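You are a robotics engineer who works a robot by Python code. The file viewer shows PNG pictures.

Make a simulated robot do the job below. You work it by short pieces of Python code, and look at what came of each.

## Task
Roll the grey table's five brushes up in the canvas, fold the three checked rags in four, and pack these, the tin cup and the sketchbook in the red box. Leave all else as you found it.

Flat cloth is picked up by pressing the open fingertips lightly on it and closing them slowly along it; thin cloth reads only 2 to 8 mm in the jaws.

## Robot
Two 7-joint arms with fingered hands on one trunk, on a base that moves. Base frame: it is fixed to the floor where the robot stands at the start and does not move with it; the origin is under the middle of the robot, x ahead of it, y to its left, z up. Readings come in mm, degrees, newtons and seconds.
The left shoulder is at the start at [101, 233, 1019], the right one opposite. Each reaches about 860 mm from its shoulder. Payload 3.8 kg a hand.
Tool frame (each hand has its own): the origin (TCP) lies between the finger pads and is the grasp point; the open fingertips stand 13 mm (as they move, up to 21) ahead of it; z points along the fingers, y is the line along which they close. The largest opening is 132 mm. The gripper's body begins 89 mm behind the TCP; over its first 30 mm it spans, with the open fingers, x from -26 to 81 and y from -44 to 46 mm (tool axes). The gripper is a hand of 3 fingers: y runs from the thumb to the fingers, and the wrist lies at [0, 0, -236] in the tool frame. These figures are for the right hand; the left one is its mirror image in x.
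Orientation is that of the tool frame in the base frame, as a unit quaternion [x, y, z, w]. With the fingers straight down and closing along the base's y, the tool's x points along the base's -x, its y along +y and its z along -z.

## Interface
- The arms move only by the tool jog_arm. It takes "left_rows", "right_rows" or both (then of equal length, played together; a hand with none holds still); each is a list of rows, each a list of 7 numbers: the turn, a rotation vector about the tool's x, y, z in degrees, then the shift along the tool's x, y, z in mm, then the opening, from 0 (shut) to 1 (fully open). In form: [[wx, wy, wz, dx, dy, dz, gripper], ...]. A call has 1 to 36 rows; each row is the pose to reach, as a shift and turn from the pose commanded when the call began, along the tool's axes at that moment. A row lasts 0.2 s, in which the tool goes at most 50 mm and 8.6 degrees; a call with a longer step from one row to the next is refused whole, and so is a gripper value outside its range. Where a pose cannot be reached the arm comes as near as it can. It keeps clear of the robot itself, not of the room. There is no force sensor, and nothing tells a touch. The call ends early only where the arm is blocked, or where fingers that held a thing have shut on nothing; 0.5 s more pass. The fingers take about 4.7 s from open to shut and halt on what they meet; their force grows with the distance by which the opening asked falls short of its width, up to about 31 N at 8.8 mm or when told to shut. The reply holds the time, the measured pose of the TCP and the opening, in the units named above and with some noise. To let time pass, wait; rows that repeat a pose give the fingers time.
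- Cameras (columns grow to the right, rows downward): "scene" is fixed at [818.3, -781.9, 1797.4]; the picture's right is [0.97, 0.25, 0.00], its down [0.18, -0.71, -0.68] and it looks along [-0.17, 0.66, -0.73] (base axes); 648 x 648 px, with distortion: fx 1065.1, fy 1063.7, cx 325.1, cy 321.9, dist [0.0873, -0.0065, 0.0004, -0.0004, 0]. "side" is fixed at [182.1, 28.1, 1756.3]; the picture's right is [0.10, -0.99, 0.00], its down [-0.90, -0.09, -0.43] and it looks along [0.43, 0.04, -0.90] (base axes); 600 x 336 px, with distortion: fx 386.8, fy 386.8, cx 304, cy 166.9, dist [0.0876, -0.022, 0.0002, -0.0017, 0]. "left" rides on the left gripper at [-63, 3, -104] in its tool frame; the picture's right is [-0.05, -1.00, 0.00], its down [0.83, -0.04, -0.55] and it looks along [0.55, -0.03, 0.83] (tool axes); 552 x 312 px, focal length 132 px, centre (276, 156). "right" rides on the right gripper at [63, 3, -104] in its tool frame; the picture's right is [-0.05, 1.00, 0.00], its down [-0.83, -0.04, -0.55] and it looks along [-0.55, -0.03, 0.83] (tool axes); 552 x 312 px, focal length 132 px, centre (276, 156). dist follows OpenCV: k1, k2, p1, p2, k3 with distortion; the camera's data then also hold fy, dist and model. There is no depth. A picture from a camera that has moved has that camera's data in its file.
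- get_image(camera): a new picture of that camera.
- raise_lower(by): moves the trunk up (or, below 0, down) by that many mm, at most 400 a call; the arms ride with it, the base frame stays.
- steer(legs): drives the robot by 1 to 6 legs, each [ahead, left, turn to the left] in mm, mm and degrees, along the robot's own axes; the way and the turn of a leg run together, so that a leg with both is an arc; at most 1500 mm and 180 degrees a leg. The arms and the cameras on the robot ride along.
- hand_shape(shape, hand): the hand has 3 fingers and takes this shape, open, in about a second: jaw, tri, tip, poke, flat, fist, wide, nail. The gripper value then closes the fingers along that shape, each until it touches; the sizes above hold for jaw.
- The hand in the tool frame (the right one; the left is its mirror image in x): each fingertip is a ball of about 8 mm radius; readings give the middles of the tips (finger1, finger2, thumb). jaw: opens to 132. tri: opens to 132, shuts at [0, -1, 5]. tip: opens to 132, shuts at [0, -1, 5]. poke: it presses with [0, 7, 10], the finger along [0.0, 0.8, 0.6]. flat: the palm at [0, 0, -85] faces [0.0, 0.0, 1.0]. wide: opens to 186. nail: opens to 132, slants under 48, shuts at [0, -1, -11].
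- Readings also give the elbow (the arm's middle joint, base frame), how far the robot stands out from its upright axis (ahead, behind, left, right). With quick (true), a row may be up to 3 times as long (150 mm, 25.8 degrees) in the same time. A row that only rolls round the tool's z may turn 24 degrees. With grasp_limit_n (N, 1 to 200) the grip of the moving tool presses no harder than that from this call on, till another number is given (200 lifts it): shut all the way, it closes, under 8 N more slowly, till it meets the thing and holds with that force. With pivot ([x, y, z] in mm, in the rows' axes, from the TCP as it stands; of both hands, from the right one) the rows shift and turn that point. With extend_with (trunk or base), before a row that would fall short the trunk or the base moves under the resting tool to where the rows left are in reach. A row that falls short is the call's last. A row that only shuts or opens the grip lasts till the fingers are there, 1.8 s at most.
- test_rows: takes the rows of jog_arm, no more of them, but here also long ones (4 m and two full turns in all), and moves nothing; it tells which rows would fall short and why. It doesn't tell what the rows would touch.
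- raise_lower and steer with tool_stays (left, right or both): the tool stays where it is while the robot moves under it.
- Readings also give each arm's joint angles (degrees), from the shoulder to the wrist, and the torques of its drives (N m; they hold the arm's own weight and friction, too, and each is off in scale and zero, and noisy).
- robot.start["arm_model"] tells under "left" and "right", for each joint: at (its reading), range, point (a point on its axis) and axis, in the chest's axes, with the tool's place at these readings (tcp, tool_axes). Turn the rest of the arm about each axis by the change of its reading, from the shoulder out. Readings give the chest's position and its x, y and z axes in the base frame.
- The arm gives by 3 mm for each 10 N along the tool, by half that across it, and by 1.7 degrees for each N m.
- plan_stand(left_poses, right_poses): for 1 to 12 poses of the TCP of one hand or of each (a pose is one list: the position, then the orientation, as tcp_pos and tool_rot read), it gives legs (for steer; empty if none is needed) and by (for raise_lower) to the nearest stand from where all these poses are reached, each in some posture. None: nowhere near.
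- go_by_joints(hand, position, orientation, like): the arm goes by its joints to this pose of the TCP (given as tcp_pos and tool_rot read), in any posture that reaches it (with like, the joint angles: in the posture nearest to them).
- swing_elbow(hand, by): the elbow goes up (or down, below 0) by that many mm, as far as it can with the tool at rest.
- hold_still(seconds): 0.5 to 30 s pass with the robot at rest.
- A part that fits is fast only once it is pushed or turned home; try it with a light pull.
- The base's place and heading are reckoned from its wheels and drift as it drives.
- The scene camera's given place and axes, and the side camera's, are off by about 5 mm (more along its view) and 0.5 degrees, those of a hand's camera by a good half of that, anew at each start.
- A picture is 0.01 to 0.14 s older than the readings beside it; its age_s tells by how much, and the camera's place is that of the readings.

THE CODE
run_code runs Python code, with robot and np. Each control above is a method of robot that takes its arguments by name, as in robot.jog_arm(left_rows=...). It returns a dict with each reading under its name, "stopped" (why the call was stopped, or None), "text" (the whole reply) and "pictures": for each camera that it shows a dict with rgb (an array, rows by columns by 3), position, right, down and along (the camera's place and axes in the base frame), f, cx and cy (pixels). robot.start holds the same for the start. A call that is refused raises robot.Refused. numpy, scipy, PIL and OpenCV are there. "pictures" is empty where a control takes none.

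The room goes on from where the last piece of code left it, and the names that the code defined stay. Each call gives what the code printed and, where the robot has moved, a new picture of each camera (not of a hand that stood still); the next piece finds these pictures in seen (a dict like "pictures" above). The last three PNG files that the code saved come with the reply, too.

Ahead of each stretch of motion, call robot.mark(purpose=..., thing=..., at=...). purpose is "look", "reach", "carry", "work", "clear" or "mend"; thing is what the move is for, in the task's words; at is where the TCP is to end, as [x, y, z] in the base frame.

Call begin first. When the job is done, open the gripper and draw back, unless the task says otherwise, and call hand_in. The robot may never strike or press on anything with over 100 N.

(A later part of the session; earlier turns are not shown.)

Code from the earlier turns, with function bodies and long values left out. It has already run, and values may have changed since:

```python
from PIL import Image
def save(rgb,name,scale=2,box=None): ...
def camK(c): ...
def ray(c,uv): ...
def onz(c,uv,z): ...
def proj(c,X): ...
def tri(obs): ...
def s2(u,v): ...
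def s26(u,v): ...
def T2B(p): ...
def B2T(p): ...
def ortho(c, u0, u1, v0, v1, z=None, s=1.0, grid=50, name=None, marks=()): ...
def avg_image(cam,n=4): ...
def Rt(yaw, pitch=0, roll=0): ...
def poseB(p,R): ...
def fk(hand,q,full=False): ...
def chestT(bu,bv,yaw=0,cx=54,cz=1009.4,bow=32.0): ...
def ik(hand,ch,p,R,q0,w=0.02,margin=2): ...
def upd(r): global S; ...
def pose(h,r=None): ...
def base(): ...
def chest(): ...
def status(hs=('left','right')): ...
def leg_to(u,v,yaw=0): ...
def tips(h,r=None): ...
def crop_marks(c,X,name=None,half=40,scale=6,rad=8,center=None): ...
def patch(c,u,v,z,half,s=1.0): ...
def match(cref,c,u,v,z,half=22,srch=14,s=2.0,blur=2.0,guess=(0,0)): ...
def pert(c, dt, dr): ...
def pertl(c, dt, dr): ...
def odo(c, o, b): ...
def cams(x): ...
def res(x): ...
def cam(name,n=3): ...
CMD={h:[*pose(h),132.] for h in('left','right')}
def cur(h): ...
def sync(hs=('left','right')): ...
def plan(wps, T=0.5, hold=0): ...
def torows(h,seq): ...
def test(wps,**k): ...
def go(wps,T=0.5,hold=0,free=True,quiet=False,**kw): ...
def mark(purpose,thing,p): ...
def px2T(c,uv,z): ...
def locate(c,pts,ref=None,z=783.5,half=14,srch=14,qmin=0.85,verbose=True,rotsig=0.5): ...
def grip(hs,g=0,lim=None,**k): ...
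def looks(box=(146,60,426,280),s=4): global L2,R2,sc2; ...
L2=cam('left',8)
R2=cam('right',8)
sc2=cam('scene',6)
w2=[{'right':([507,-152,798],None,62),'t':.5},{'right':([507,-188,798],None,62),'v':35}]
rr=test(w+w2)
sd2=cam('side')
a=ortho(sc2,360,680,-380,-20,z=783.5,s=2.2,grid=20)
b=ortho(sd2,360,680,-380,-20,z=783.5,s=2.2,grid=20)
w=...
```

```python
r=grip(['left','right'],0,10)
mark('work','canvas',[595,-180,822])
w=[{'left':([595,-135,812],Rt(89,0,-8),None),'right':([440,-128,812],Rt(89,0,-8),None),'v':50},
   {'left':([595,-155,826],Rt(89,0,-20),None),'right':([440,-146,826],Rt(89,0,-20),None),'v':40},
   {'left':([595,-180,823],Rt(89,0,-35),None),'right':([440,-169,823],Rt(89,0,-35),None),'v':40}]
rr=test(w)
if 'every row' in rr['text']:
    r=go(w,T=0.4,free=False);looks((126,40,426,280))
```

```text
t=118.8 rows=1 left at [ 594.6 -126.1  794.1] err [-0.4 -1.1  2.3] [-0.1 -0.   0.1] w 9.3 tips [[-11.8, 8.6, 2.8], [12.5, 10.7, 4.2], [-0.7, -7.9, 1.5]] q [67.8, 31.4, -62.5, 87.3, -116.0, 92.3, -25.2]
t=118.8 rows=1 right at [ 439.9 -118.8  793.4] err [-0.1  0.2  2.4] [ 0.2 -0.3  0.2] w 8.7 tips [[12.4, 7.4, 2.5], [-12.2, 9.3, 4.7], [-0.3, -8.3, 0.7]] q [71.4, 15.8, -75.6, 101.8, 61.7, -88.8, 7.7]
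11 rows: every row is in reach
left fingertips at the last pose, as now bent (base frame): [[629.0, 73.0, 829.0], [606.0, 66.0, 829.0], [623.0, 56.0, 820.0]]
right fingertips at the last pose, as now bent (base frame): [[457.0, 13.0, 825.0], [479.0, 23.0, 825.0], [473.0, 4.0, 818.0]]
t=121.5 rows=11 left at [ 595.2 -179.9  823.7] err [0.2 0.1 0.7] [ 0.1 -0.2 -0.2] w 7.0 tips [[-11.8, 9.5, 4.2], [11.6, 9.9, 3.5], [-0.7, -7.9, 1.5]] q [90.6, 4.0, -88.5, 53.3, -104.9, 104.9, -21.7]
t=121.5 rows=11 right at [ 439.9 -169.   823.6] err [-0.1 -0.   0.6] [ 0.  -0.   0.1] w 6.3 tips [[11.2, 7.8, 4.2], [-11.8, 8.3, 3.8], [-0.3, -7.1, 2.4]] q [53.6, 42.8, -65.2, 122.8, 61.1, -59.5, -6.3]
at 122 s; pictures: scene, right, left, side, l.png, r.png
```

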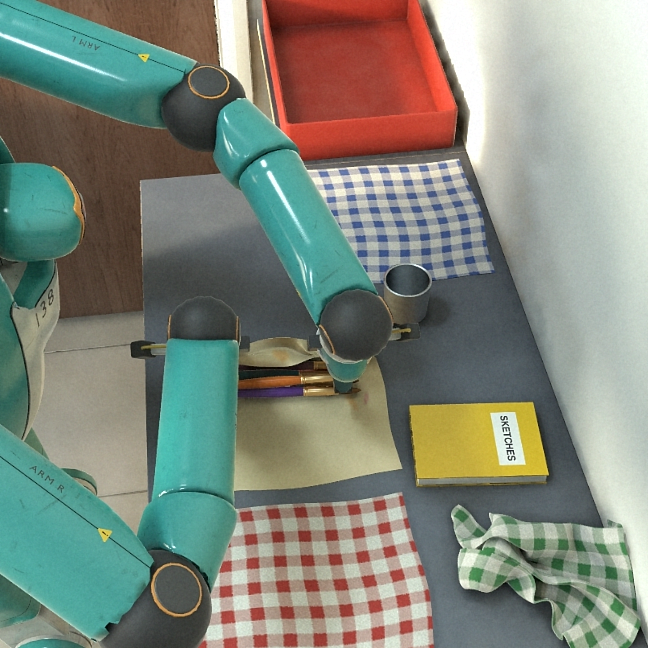

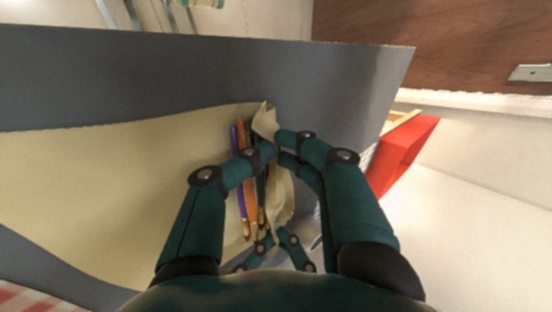

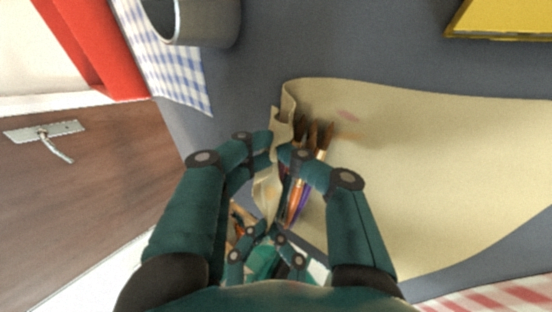

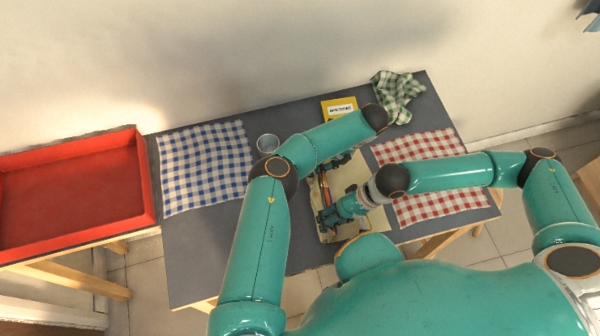

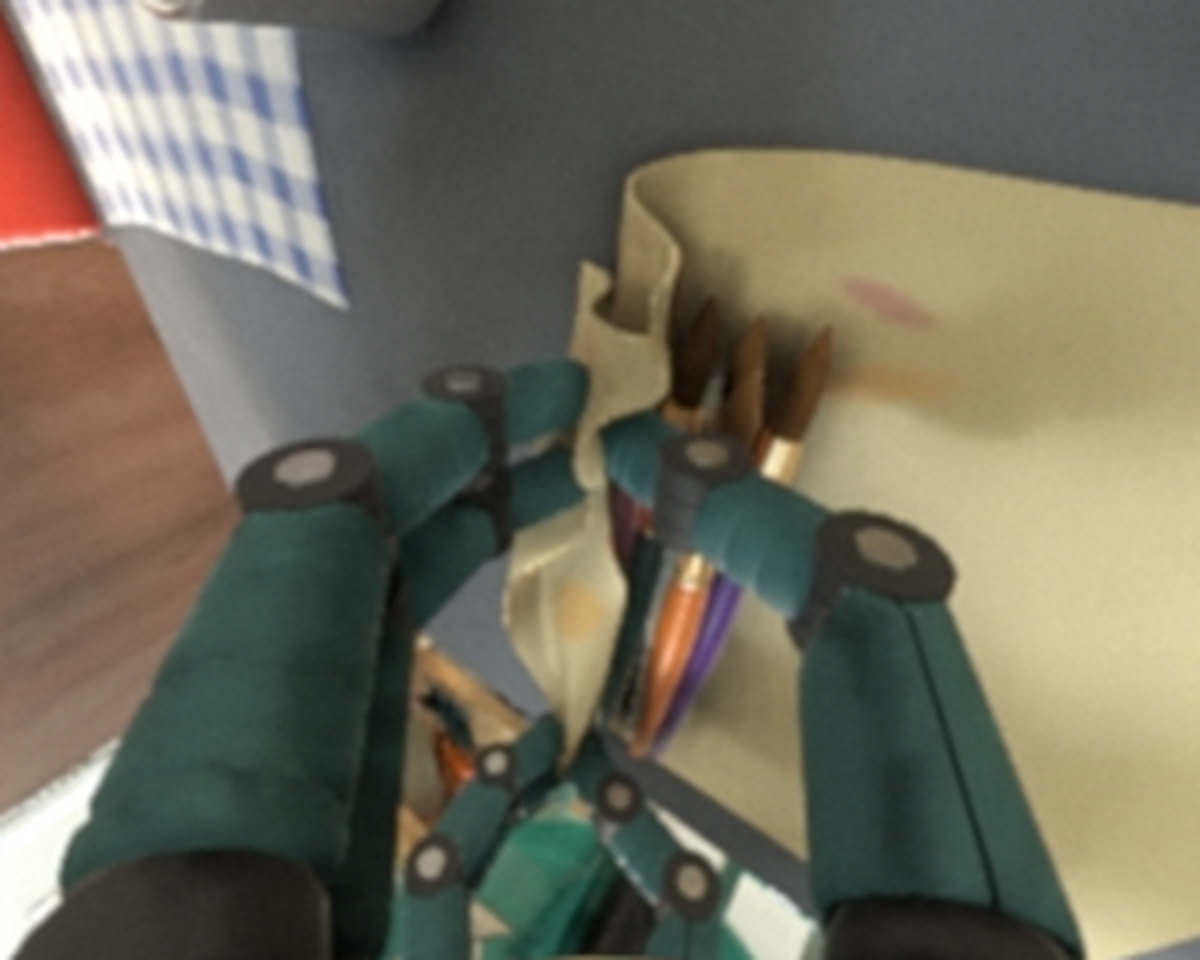

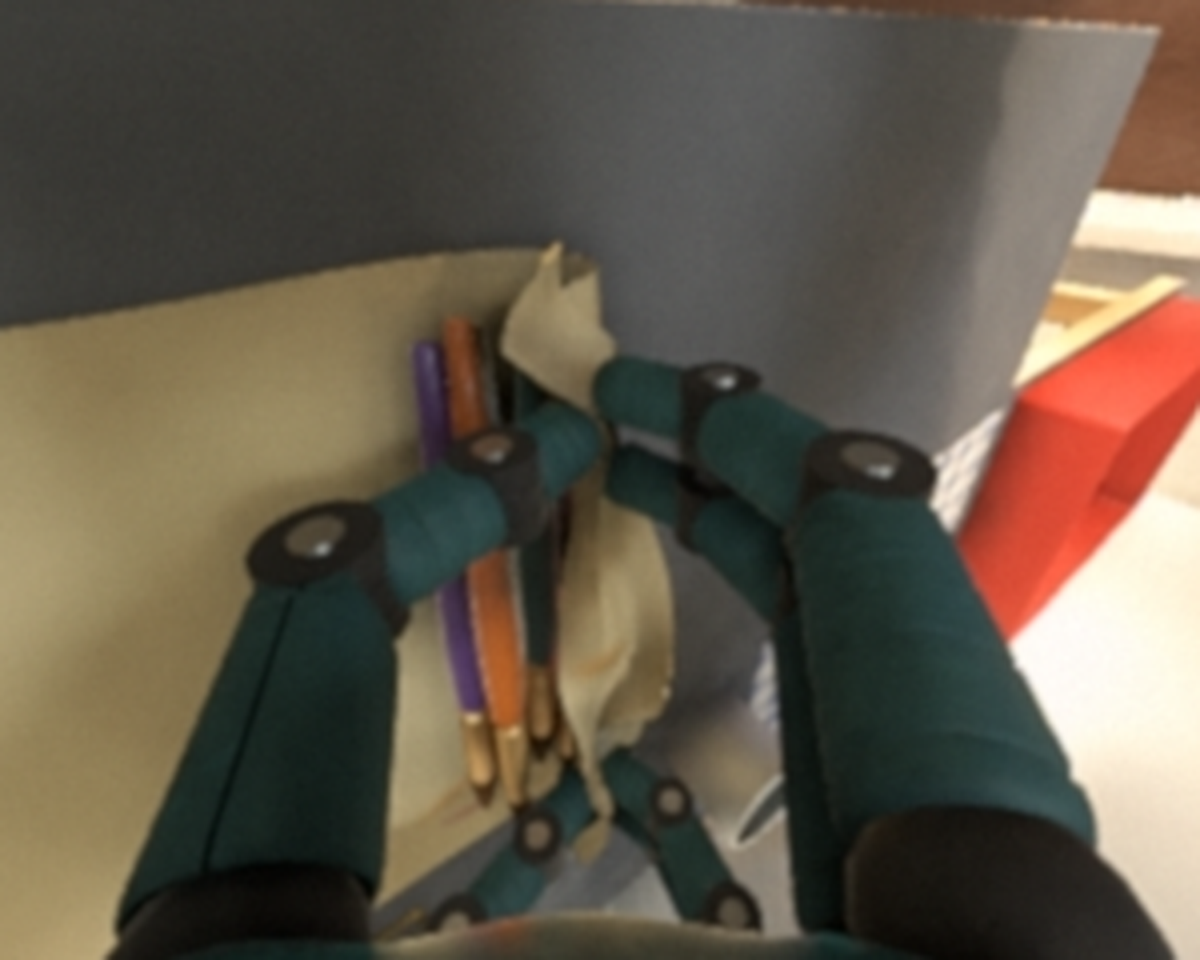

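```python
mark('work','canvas',[595,-207,821])
w=[{'left':([595,-207,821],None,None),'right':([440,-199,821],None,None),'v':35}]
rr=test(w)
if 'every row' in rr['text']:
    r=go(w,T=0.3,free=False);looks((126,40,426,280));save(sc2['rgb'],'s.png',5,(160,290,420,480))
```

```text
7 rows: every row is in reach
left fingertips at the last pose, as now bent (base frame): [[639.0, 49.0, 826.0], [617.0, 40.0, 826.0], [633.0, 31.0, 818.0]]
right fingertips at the last pose, as now bent (base frame): [[468.0, -14.0, 822.0], [490.0, -5.0, 822.0], [484.0, -22.0, 815.0]]
t=123.3 rows=6 left at [ 594.7 -206.9  821.3] err [-0.3  0.1  0.3] [ 0.  -0.1 -0.1] w 7.0 tips [[-11.8, 9.5, 4.2], [11.6, 9.9, 3.5], [-0.7, -7.9, 1.5]] q [91.5, -2.7, -88.5, 43.5, -105.0, 104.2, -24.9]
t=123.3 rows=6 right at [ 439.6 -199.8  821.3] err [-0.4 -0.8  0.3] [-0.1  0.   0. ] w 6.3 tips [[11.2, 7.8, 4.2], [-11.8, 8.3, 3.8], [-0.3, -7.1, 2.4]] q [51.7, 48.3, -64.3, 124.8, 63.6, -57.4, -9.8]
at 123 s; pictures: scene, right, left, side, l.png, r.png, s.png
```

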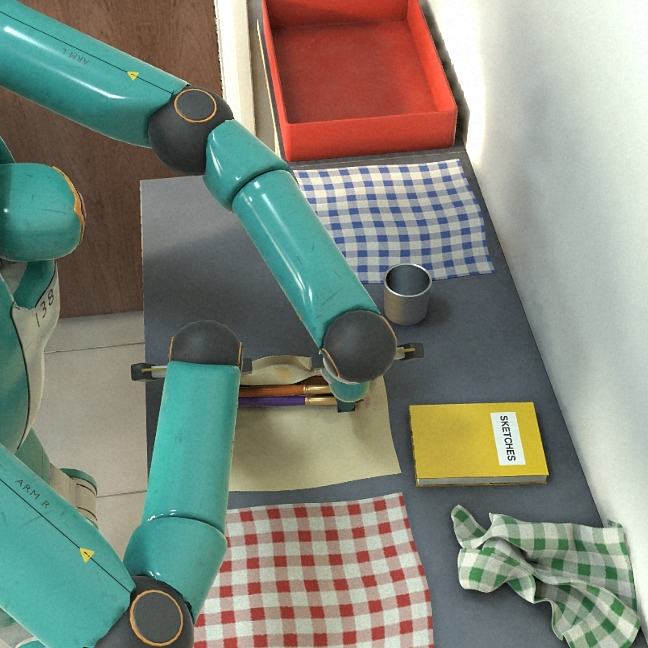

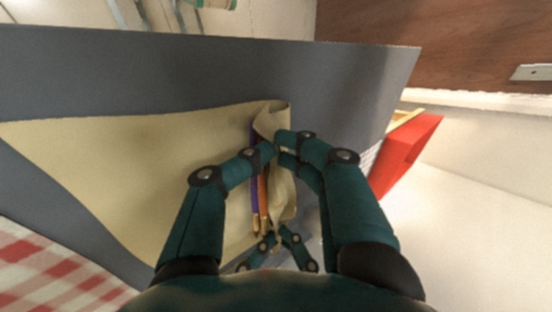

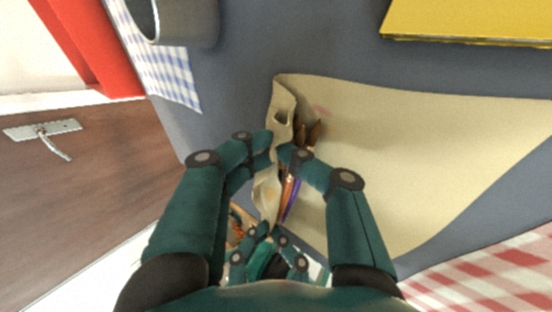

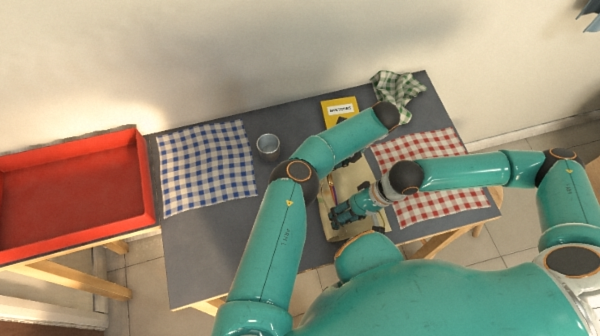

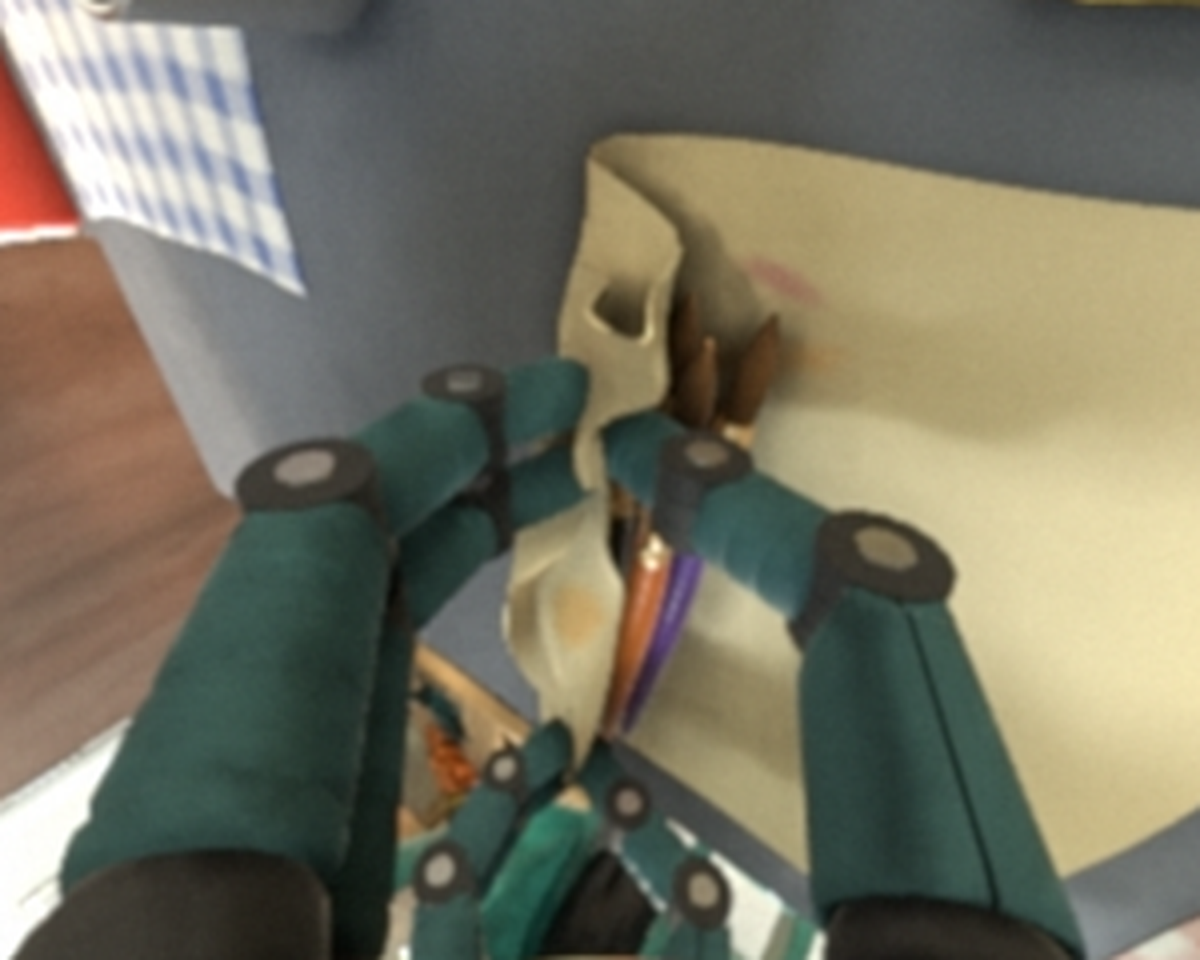

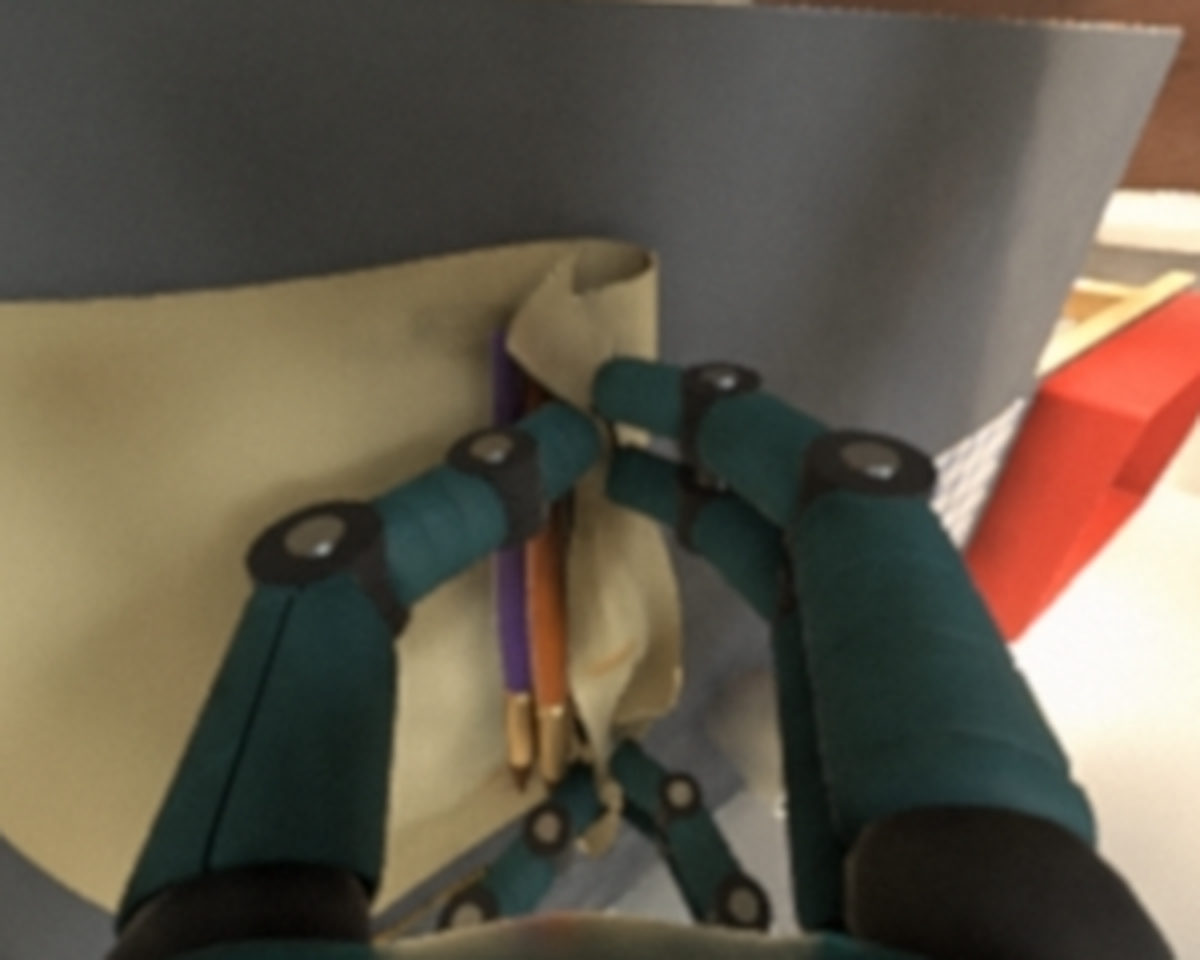

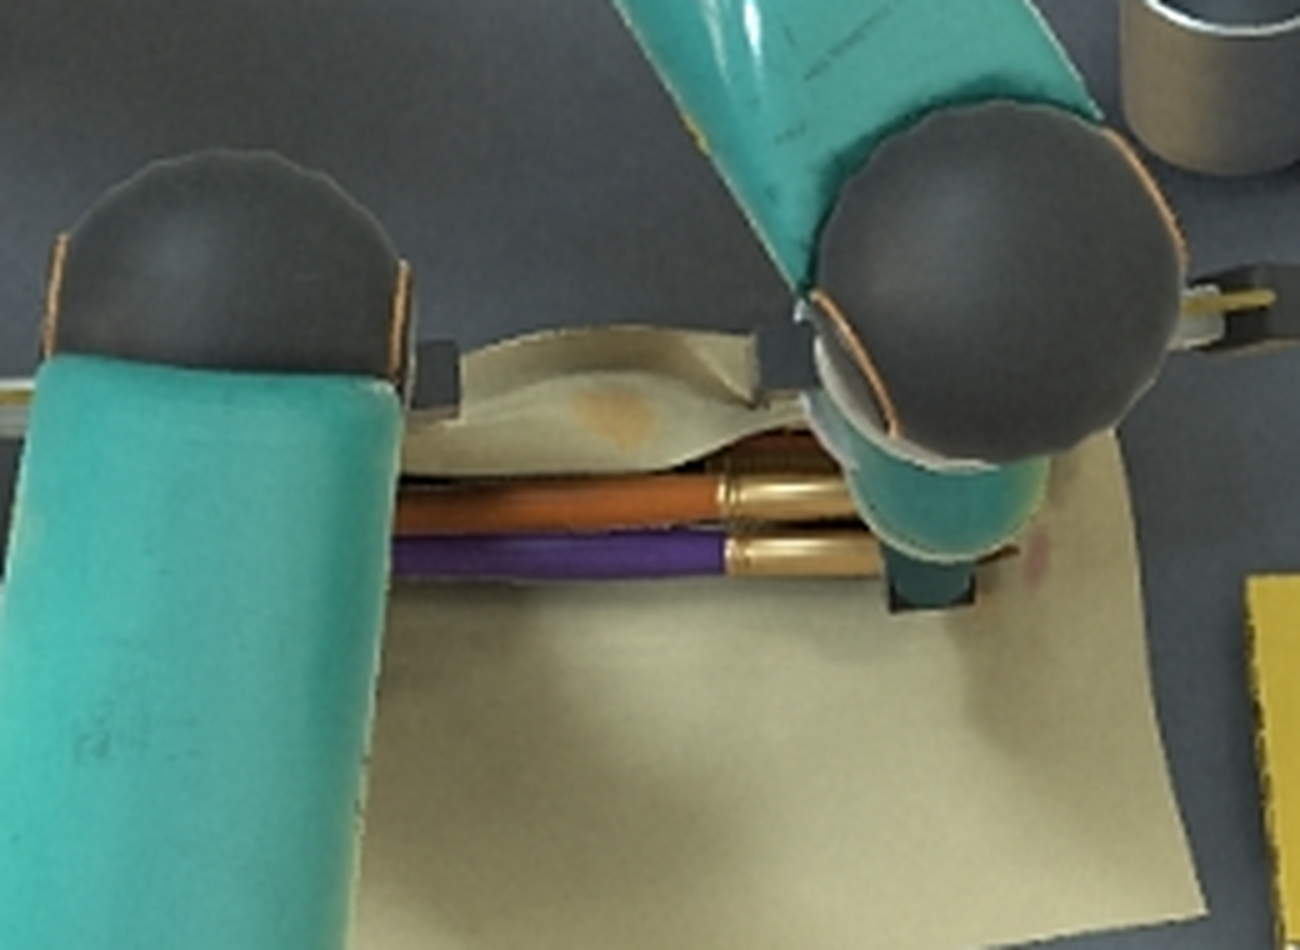

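```python
CMD['left'][2]=CMD['right'][2]=8.
mark('work','canvas',[595,-262,824])
w=[{'left':([595,-214,823],Rt(89,0,-30),22),'right':([440,-207,823],Rt(89,0,-30),22),'t':.6},
   {'left':([595,-262,823],Rt(89,0,-8),32),'right':([440,-256,823],Rt(89,0,-8),32),'v':45},
   {'left':([595,-298,826],Rt(89,0,0),50),'right':([440,-298,826],Rt(89,0,0),50),'v':60}]
rr=test(w)
if 'every row' in rr['text']:
    r=go(w,T=0.4);looks((126,20,446,280));save(sc2['rgb'],'s.png',5,(160,290,420,510))
```

```text
15 rows: every row is in reach
left fingertips at the last pose, as now bent (base frame): [[674.0, -36.0, 825.0], [651.0, -45.0, 825.0], [669.0, -56.0, 827.0]]
right fingertips at the last pose, as now bent (base frame): [[506.0, -106.0, 822.0], [528.0, -98.0, 822.0], [522.0, -116.0, 824.0]]
t=126.7 rows=14 left at [ 595.3 -298.5  825.9] err [ 0.3 -0.5 -0.1] [ 0.3 -0.1 -0.1] w 50.0 tips [[-11.9, 32.8, 4.8], [11.9, 33.4, 4.7], [-0.2, -33.4, 3.4]] q [87.3, 9.4, -75.2, 62.9, -102.6, 83.1, -19.7]
t=126.7 rows=14 right at [ 440.1 -298.9  826.3] err [ 0.1 -0.9  0.3] [-0.  0. -0.] w 47.9 tips [[11.5, 32.6, 5.8], [-12.3, 32.8, 5.0], [-0.3, -32.5, 3.7]] q [66.9, 46.7, -71.9, 126.8, 67.2, -89.8, 2.4]
at 127 s; pictures: scene, right, left, side, l.png, r.png, s.png
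```

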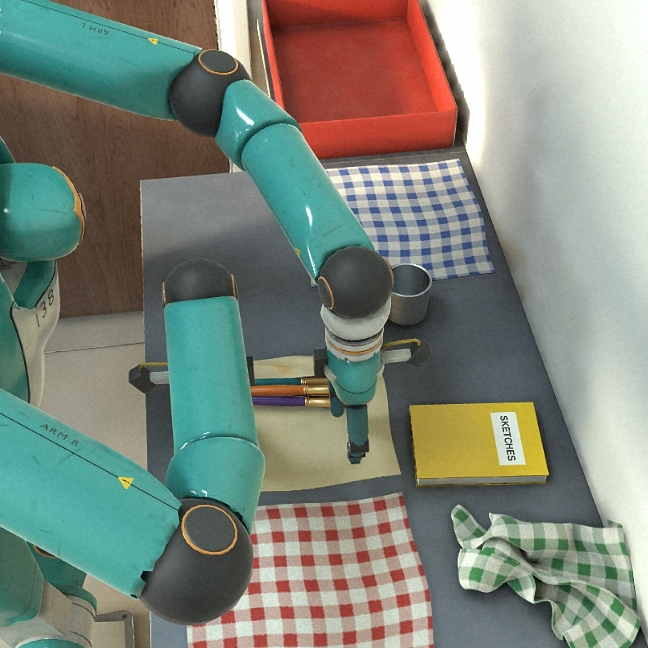

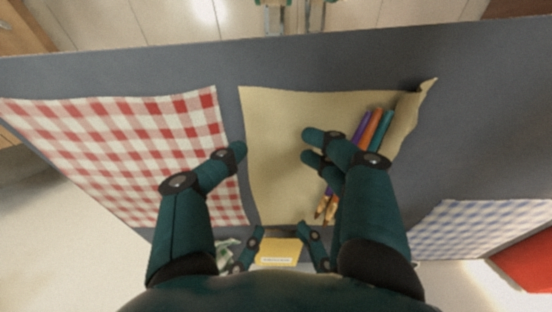

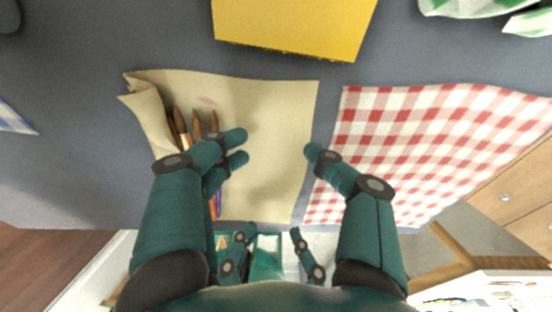

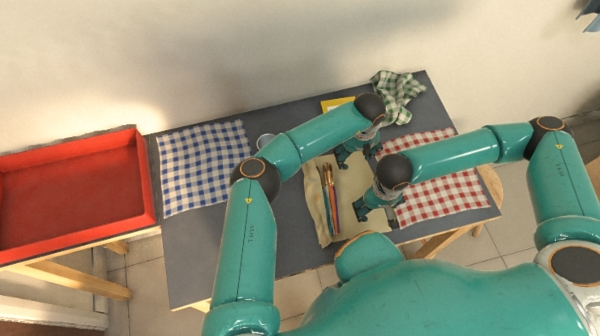

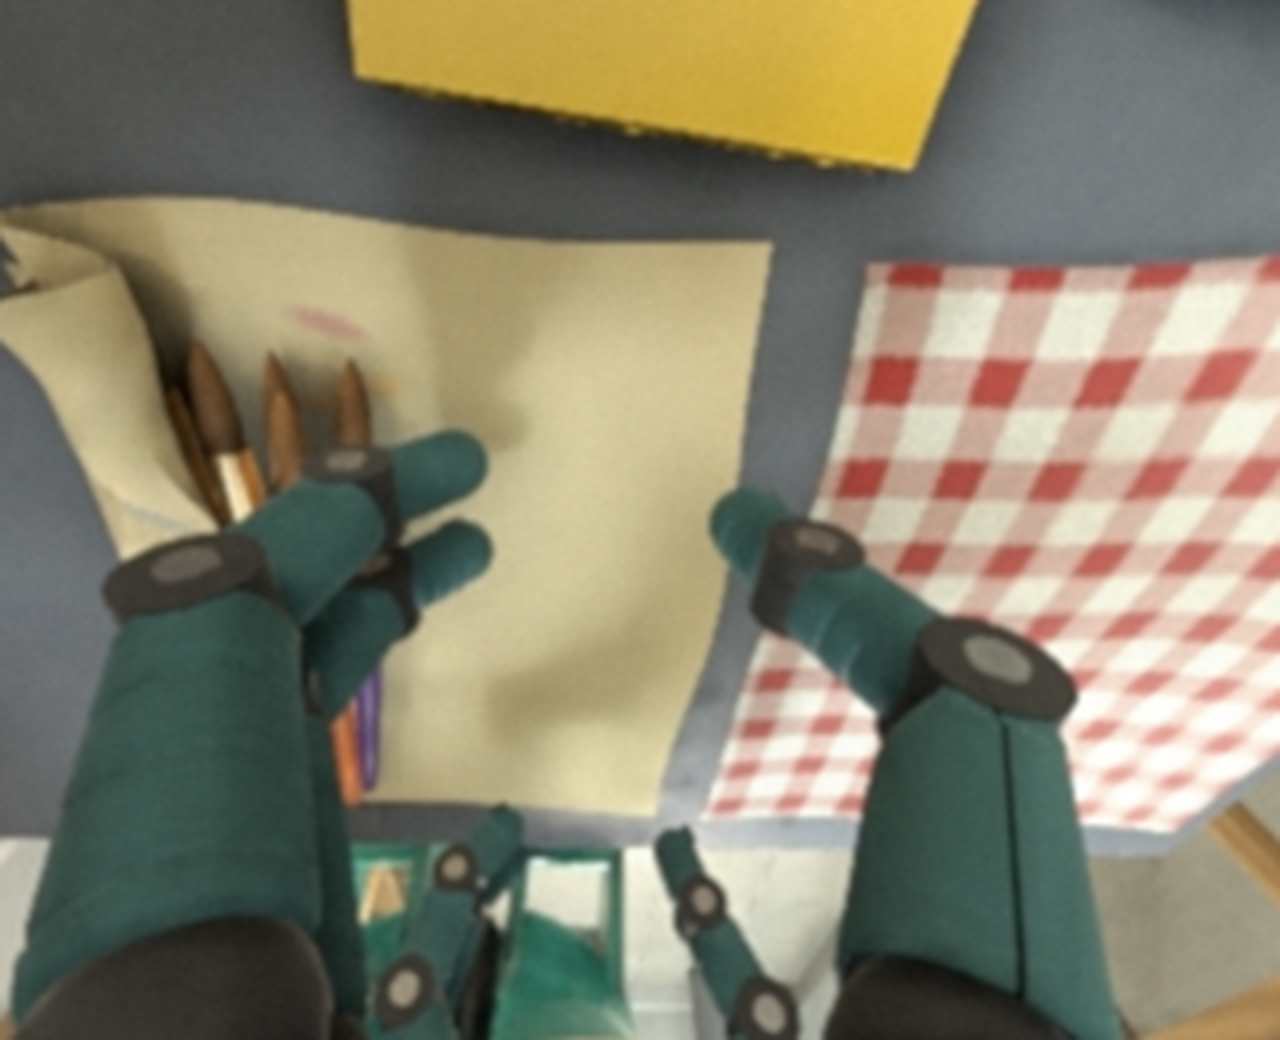

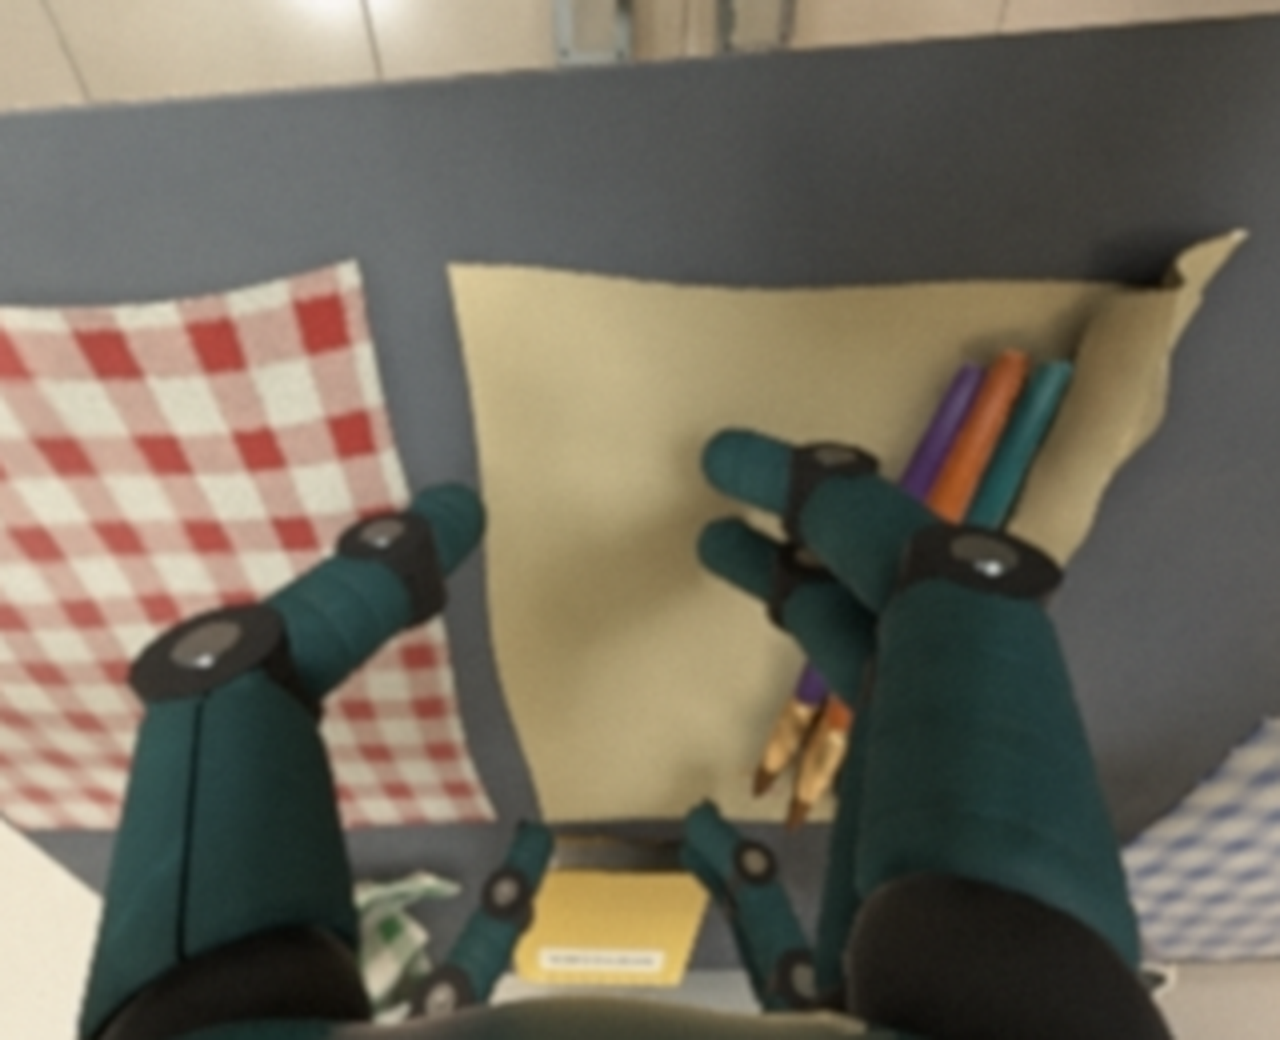

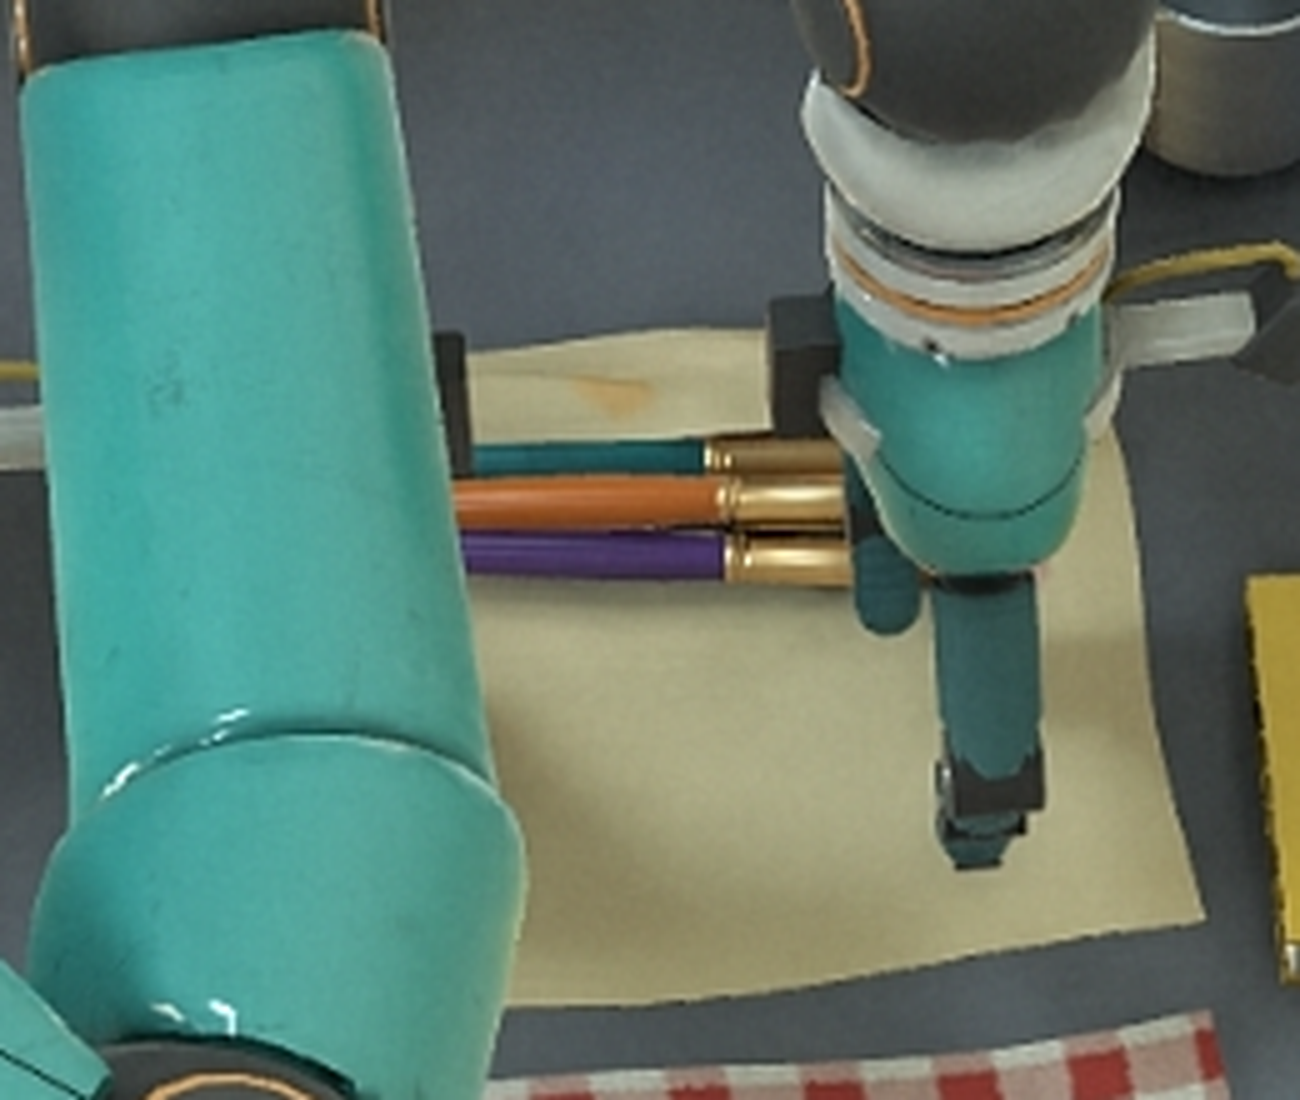

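```python
L2=cam('left',8);R2=cam('right',8);sc2=cam('scene',6);sd2=cam('side',8)
save(sd2['rgb'],'s.png',10,(280,140,410,260))
save(L2['rgb'],'l.png',9,(100,55,240,185));save(R2['rgb'],'r.png',9,(330,60,460,190))
```

```text
at 127 s; pictures: s.png, l.png, r.png
```

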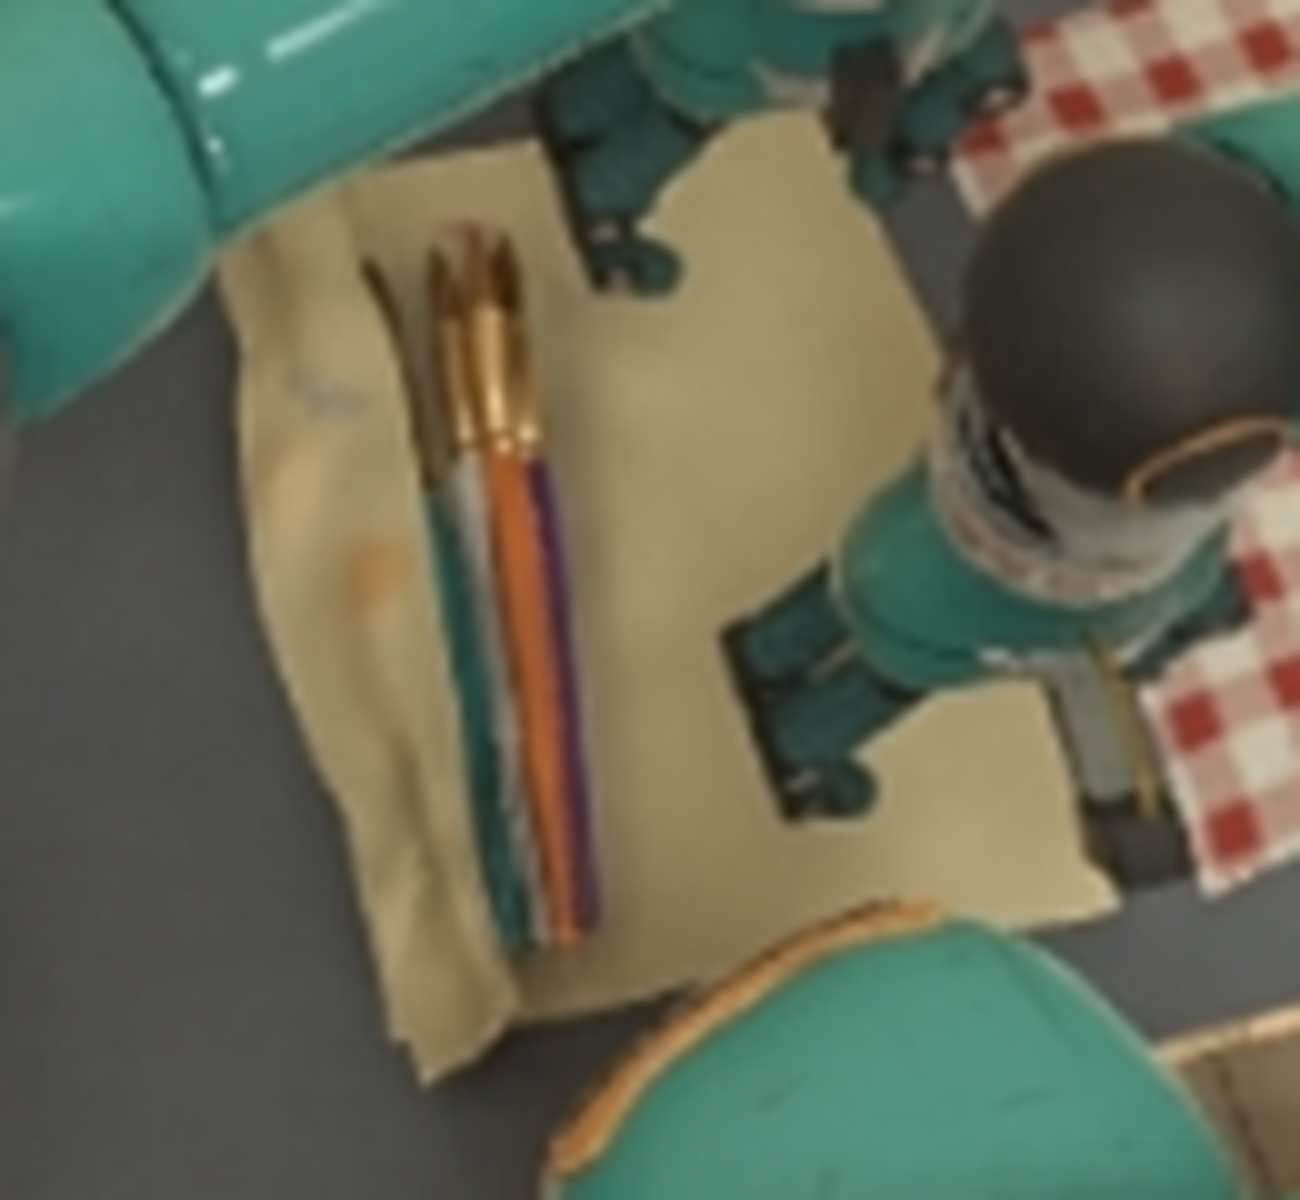

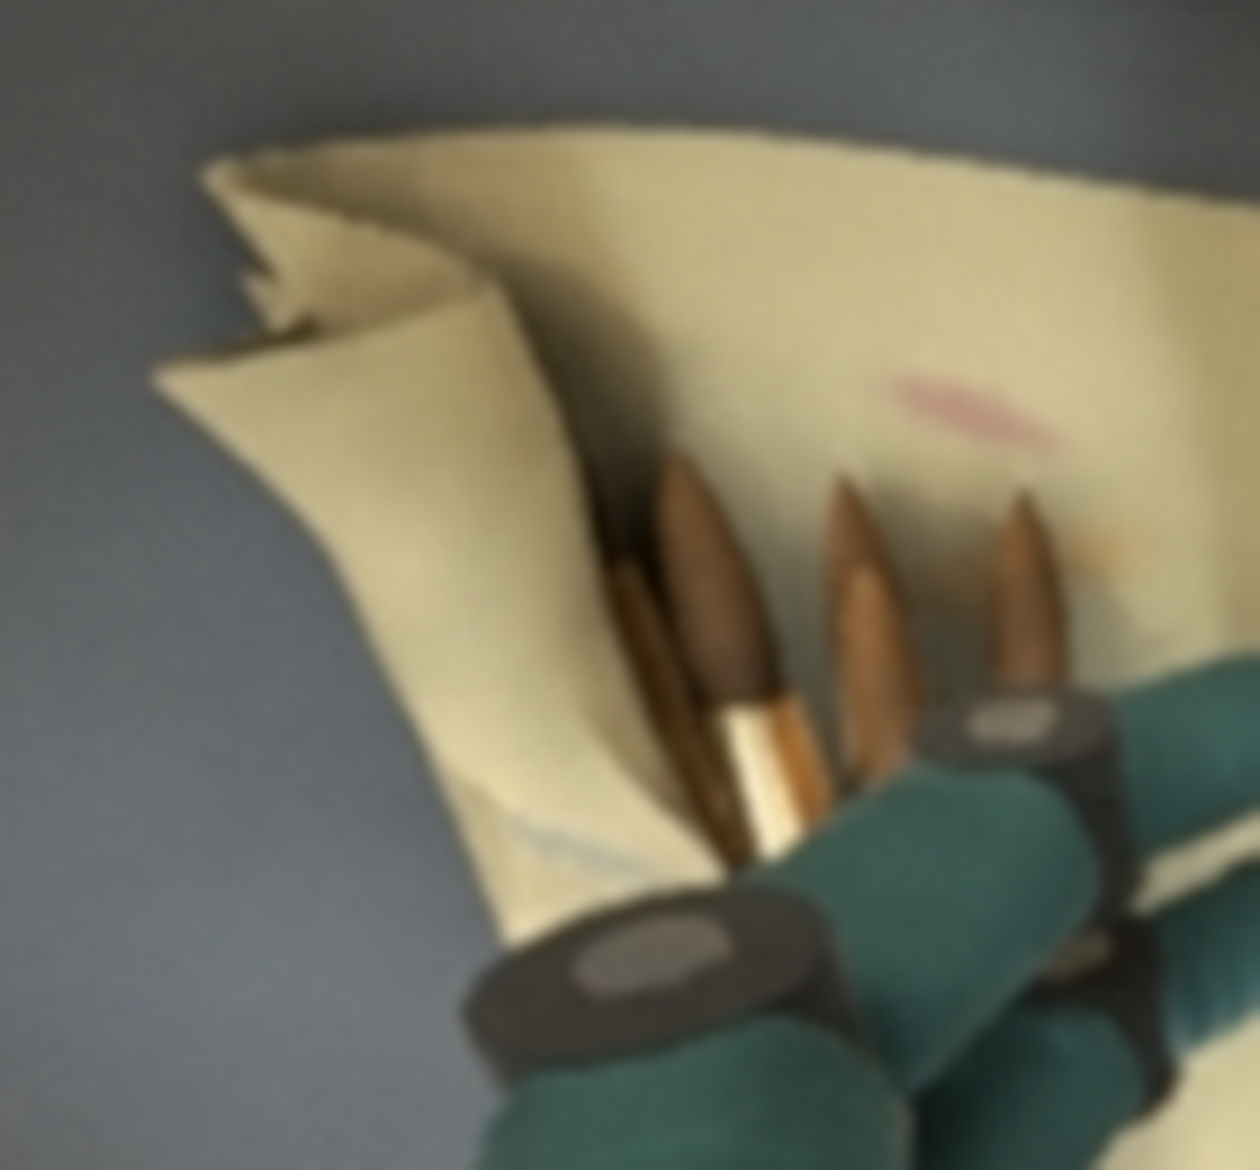

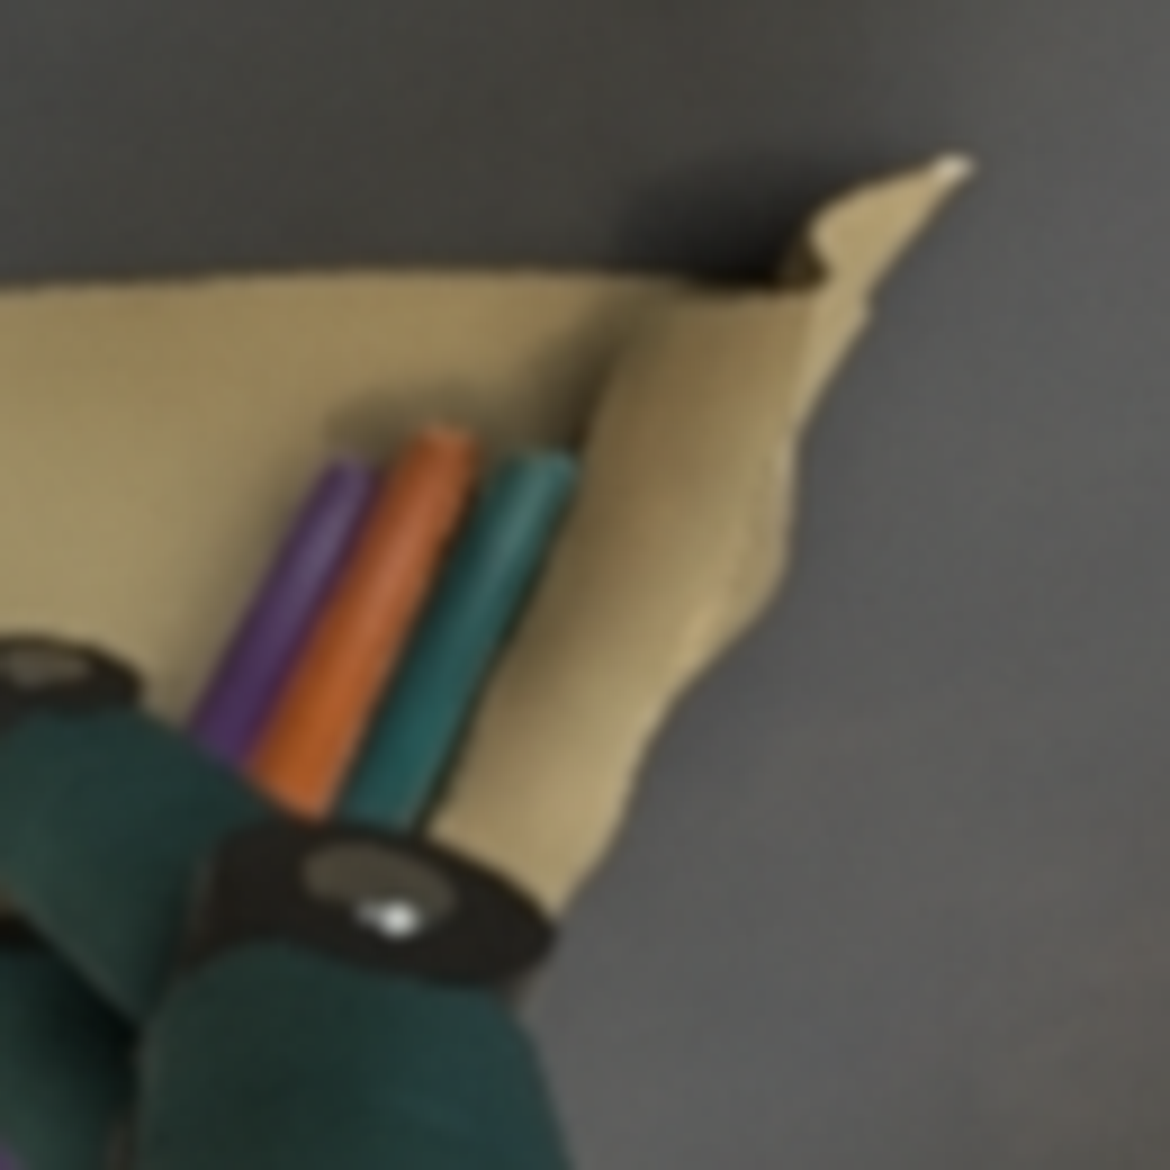

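```python
def z(p,s,o): return (o[0]+(p[0]+.5)/s-.5,o[1]+(p[1]+.5)/s-.5)
def triT(obs):
    X,e=tri(obs);return B2T(X),e
sdp=lambda p:(sd2,z(p,10,(280,140)));lp=lambda p:(L2,z(p,9,(100,55)));rp=lambda p:(R2,z(p,9,(330,60)))
print('near corner',triT([sdp((425,1085)),rp((968,165))]))
print('near apex',triT([sdp((515,1010)),rp((815,235))]))
print('far corner',triT([sdp((213,255)),lp((153,378))]))
print('far apex',triT([sdp((345,185)),lp((497,278))]))
print('blue spot',triT([sdp((325,390)),lp((600,850))]))
print('teal end',triT([sdp((517,945)),rp((550,460))]),'orange end',triT([sdp((567,940)),rp((450,432))]),'purple end',triT([sdp((590,925)),rp((355,460))]))
print('teal tip',triT([sdp((385,262)),lp((677,455))]),'white tip',triT([sdp((435,240)),lp((845,475))]),'purple tip',triT([sdp((505,230)),lp((1023,490))]))
scp=lambda p:(sc2,z(p,5,(160,290)))
print('orange spot',triT([sdp((380,570)),scp((615,400))]))
print('teal ferrule',triT([sdp((438,485)),scp((705,455))]),'orange ferrule',triT([sdp((503,450)),scp((720,498))]),'purple ferrule',triT([sdp((533,458)),scp((728,555))]))
print('edge mid',triT([sdp((250,570)),scp((680,328))]))
print('far pocket',px2T(L2,lp((203,178))[1],790))
```

```text
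near corner (array([ 394.8, -147.5,  790.5]), [0.5, 0.5])
near apex (array([ 400.6, -173.1,  805.2]), [2.1, 2.1])
far corner (array([ 629. , -156.6,  802.1]), [2.6, 2.6])
far apex (array([ 639. , -197.1,  803.9]), [3.0, 3.0])
blue spot (array([ 578. , -176.1,  803.3]), [0.8, 0.8])
teal end (array([ 421.5, -180.3,  793.4]), [0.2, 0.2]) orange end (array([ 418.4, -192.8,  793.7]), [0.6, 0.6]) purple end (array([ 421.5, -200.2,  790.4]), [0.4, 0.4])
teal tip (array([ 619.6, -201.3,  793.1]), [4.8, 4.8]) white tip (array([ 619.9, -217.7,  793.5]), [2.4, 2.4]) purple tip (array([ 618.3, -237. ,  792.1]), [3.0, 3.0])
orange spot (array([ 526.5, -175.9,  796.9]), [0.7, 0.7])
teal ferrule (array([ 545.7, -197.6,  797.8]), [0.1, 0.1]) orange ferrule (array([ 547.7, -216.5,  804. ]), [0.7, 0.7]) purple ferrule (array([ 547.9, -225.5,  792.8]), [0.3, 0.3])
edge mid (array([ 543.9, -143.6,  782.7]), [1.8, 1.8])
far pocket [ 647.7 -158.   790. ]
at 127 s; pictures: none, as the robot has not moved
```

```python
mark('mend','canvas',[590,-176,793])
w=[{'left':([592,-280,836],Rt(88,0,-1),56),'right':([440,-275,836],None,50)},{'left':([590,-208,836],Rt(87,0,-2.2),72),'right':([440,-191,836],Rt(87,0,-2.5),56)},
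   {'left':([590,-208,806],None,None),'right':([440,-191,806],None,None),'v':70},{'left':([590,-208,794],None,None),'right':([440,-191,793.3],None,None),'v':30}]
r=go(w,T=0.3,free=False)
r=go([{'left':([591.5,-179,793],Rt(87,0,-.7),130),'right':([441.5,-161,792.3],Rt(87,0,-.7),116),'t':2.4}],T=0.0,free=False)
looks((96,20,456,280),3.5)
```

```text
t=129.1 rows=10 left at [ 589.9 -208.   795.9] err [-0.1 -0.   1.9] [-0.5  0.2  0.2] w 70.3 tips [[-11.9, 43.2, 4.6], [11.4, 43.9, 4.9], [-0.1, -44.3, 4.0]] q [81.2, 23.1, -77.9, 78.3, -104.5, 81.5, -20.0]
t=129.1 rows=10 right at [ 439.7 -190.3  796.2] err [-0.3  0.7  2.9] [-0.1 -0.1  0.5] w 55.3 tips [[12.1, 34.0, 4.8], [-11.9, 35.5, 5.9], [-0.5, -36.6, 4.3]] q [68.7, 27.7, -75.3, 112.9, 62.3, -89.0, 8.6]
t=132.1 rows=12 left at [ 591.1 -179.5  794.9] err [-0.4 -0.5  1.9] [-0.3 -0.1  0.1] w 130.5 tips [[-11.7, 73.3, 4.6], [12.2, 74.9, 5.0], [-0.4, -73.9, 4.5]] q [79.5, 28.7, -77.6, 83.5, -104.9, 79.9, -20.7]
t=132.1 rows=12 right at [ 441.3 -160.8  793.6] err [-0.2  0.2  1.3] [ 0.4 -0.   0.3] w 118.8 tips [[12.0, 67.3, 5.2], [-11.9, 66.5, 4.8], [0.4, -70.7, 2.8]] q [70.5, 21.7, -75.8, 107.2, 62.6, -90.3, 9.4]
at 132 s; pictures: scene, right, left, side, l.png, r.png
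```

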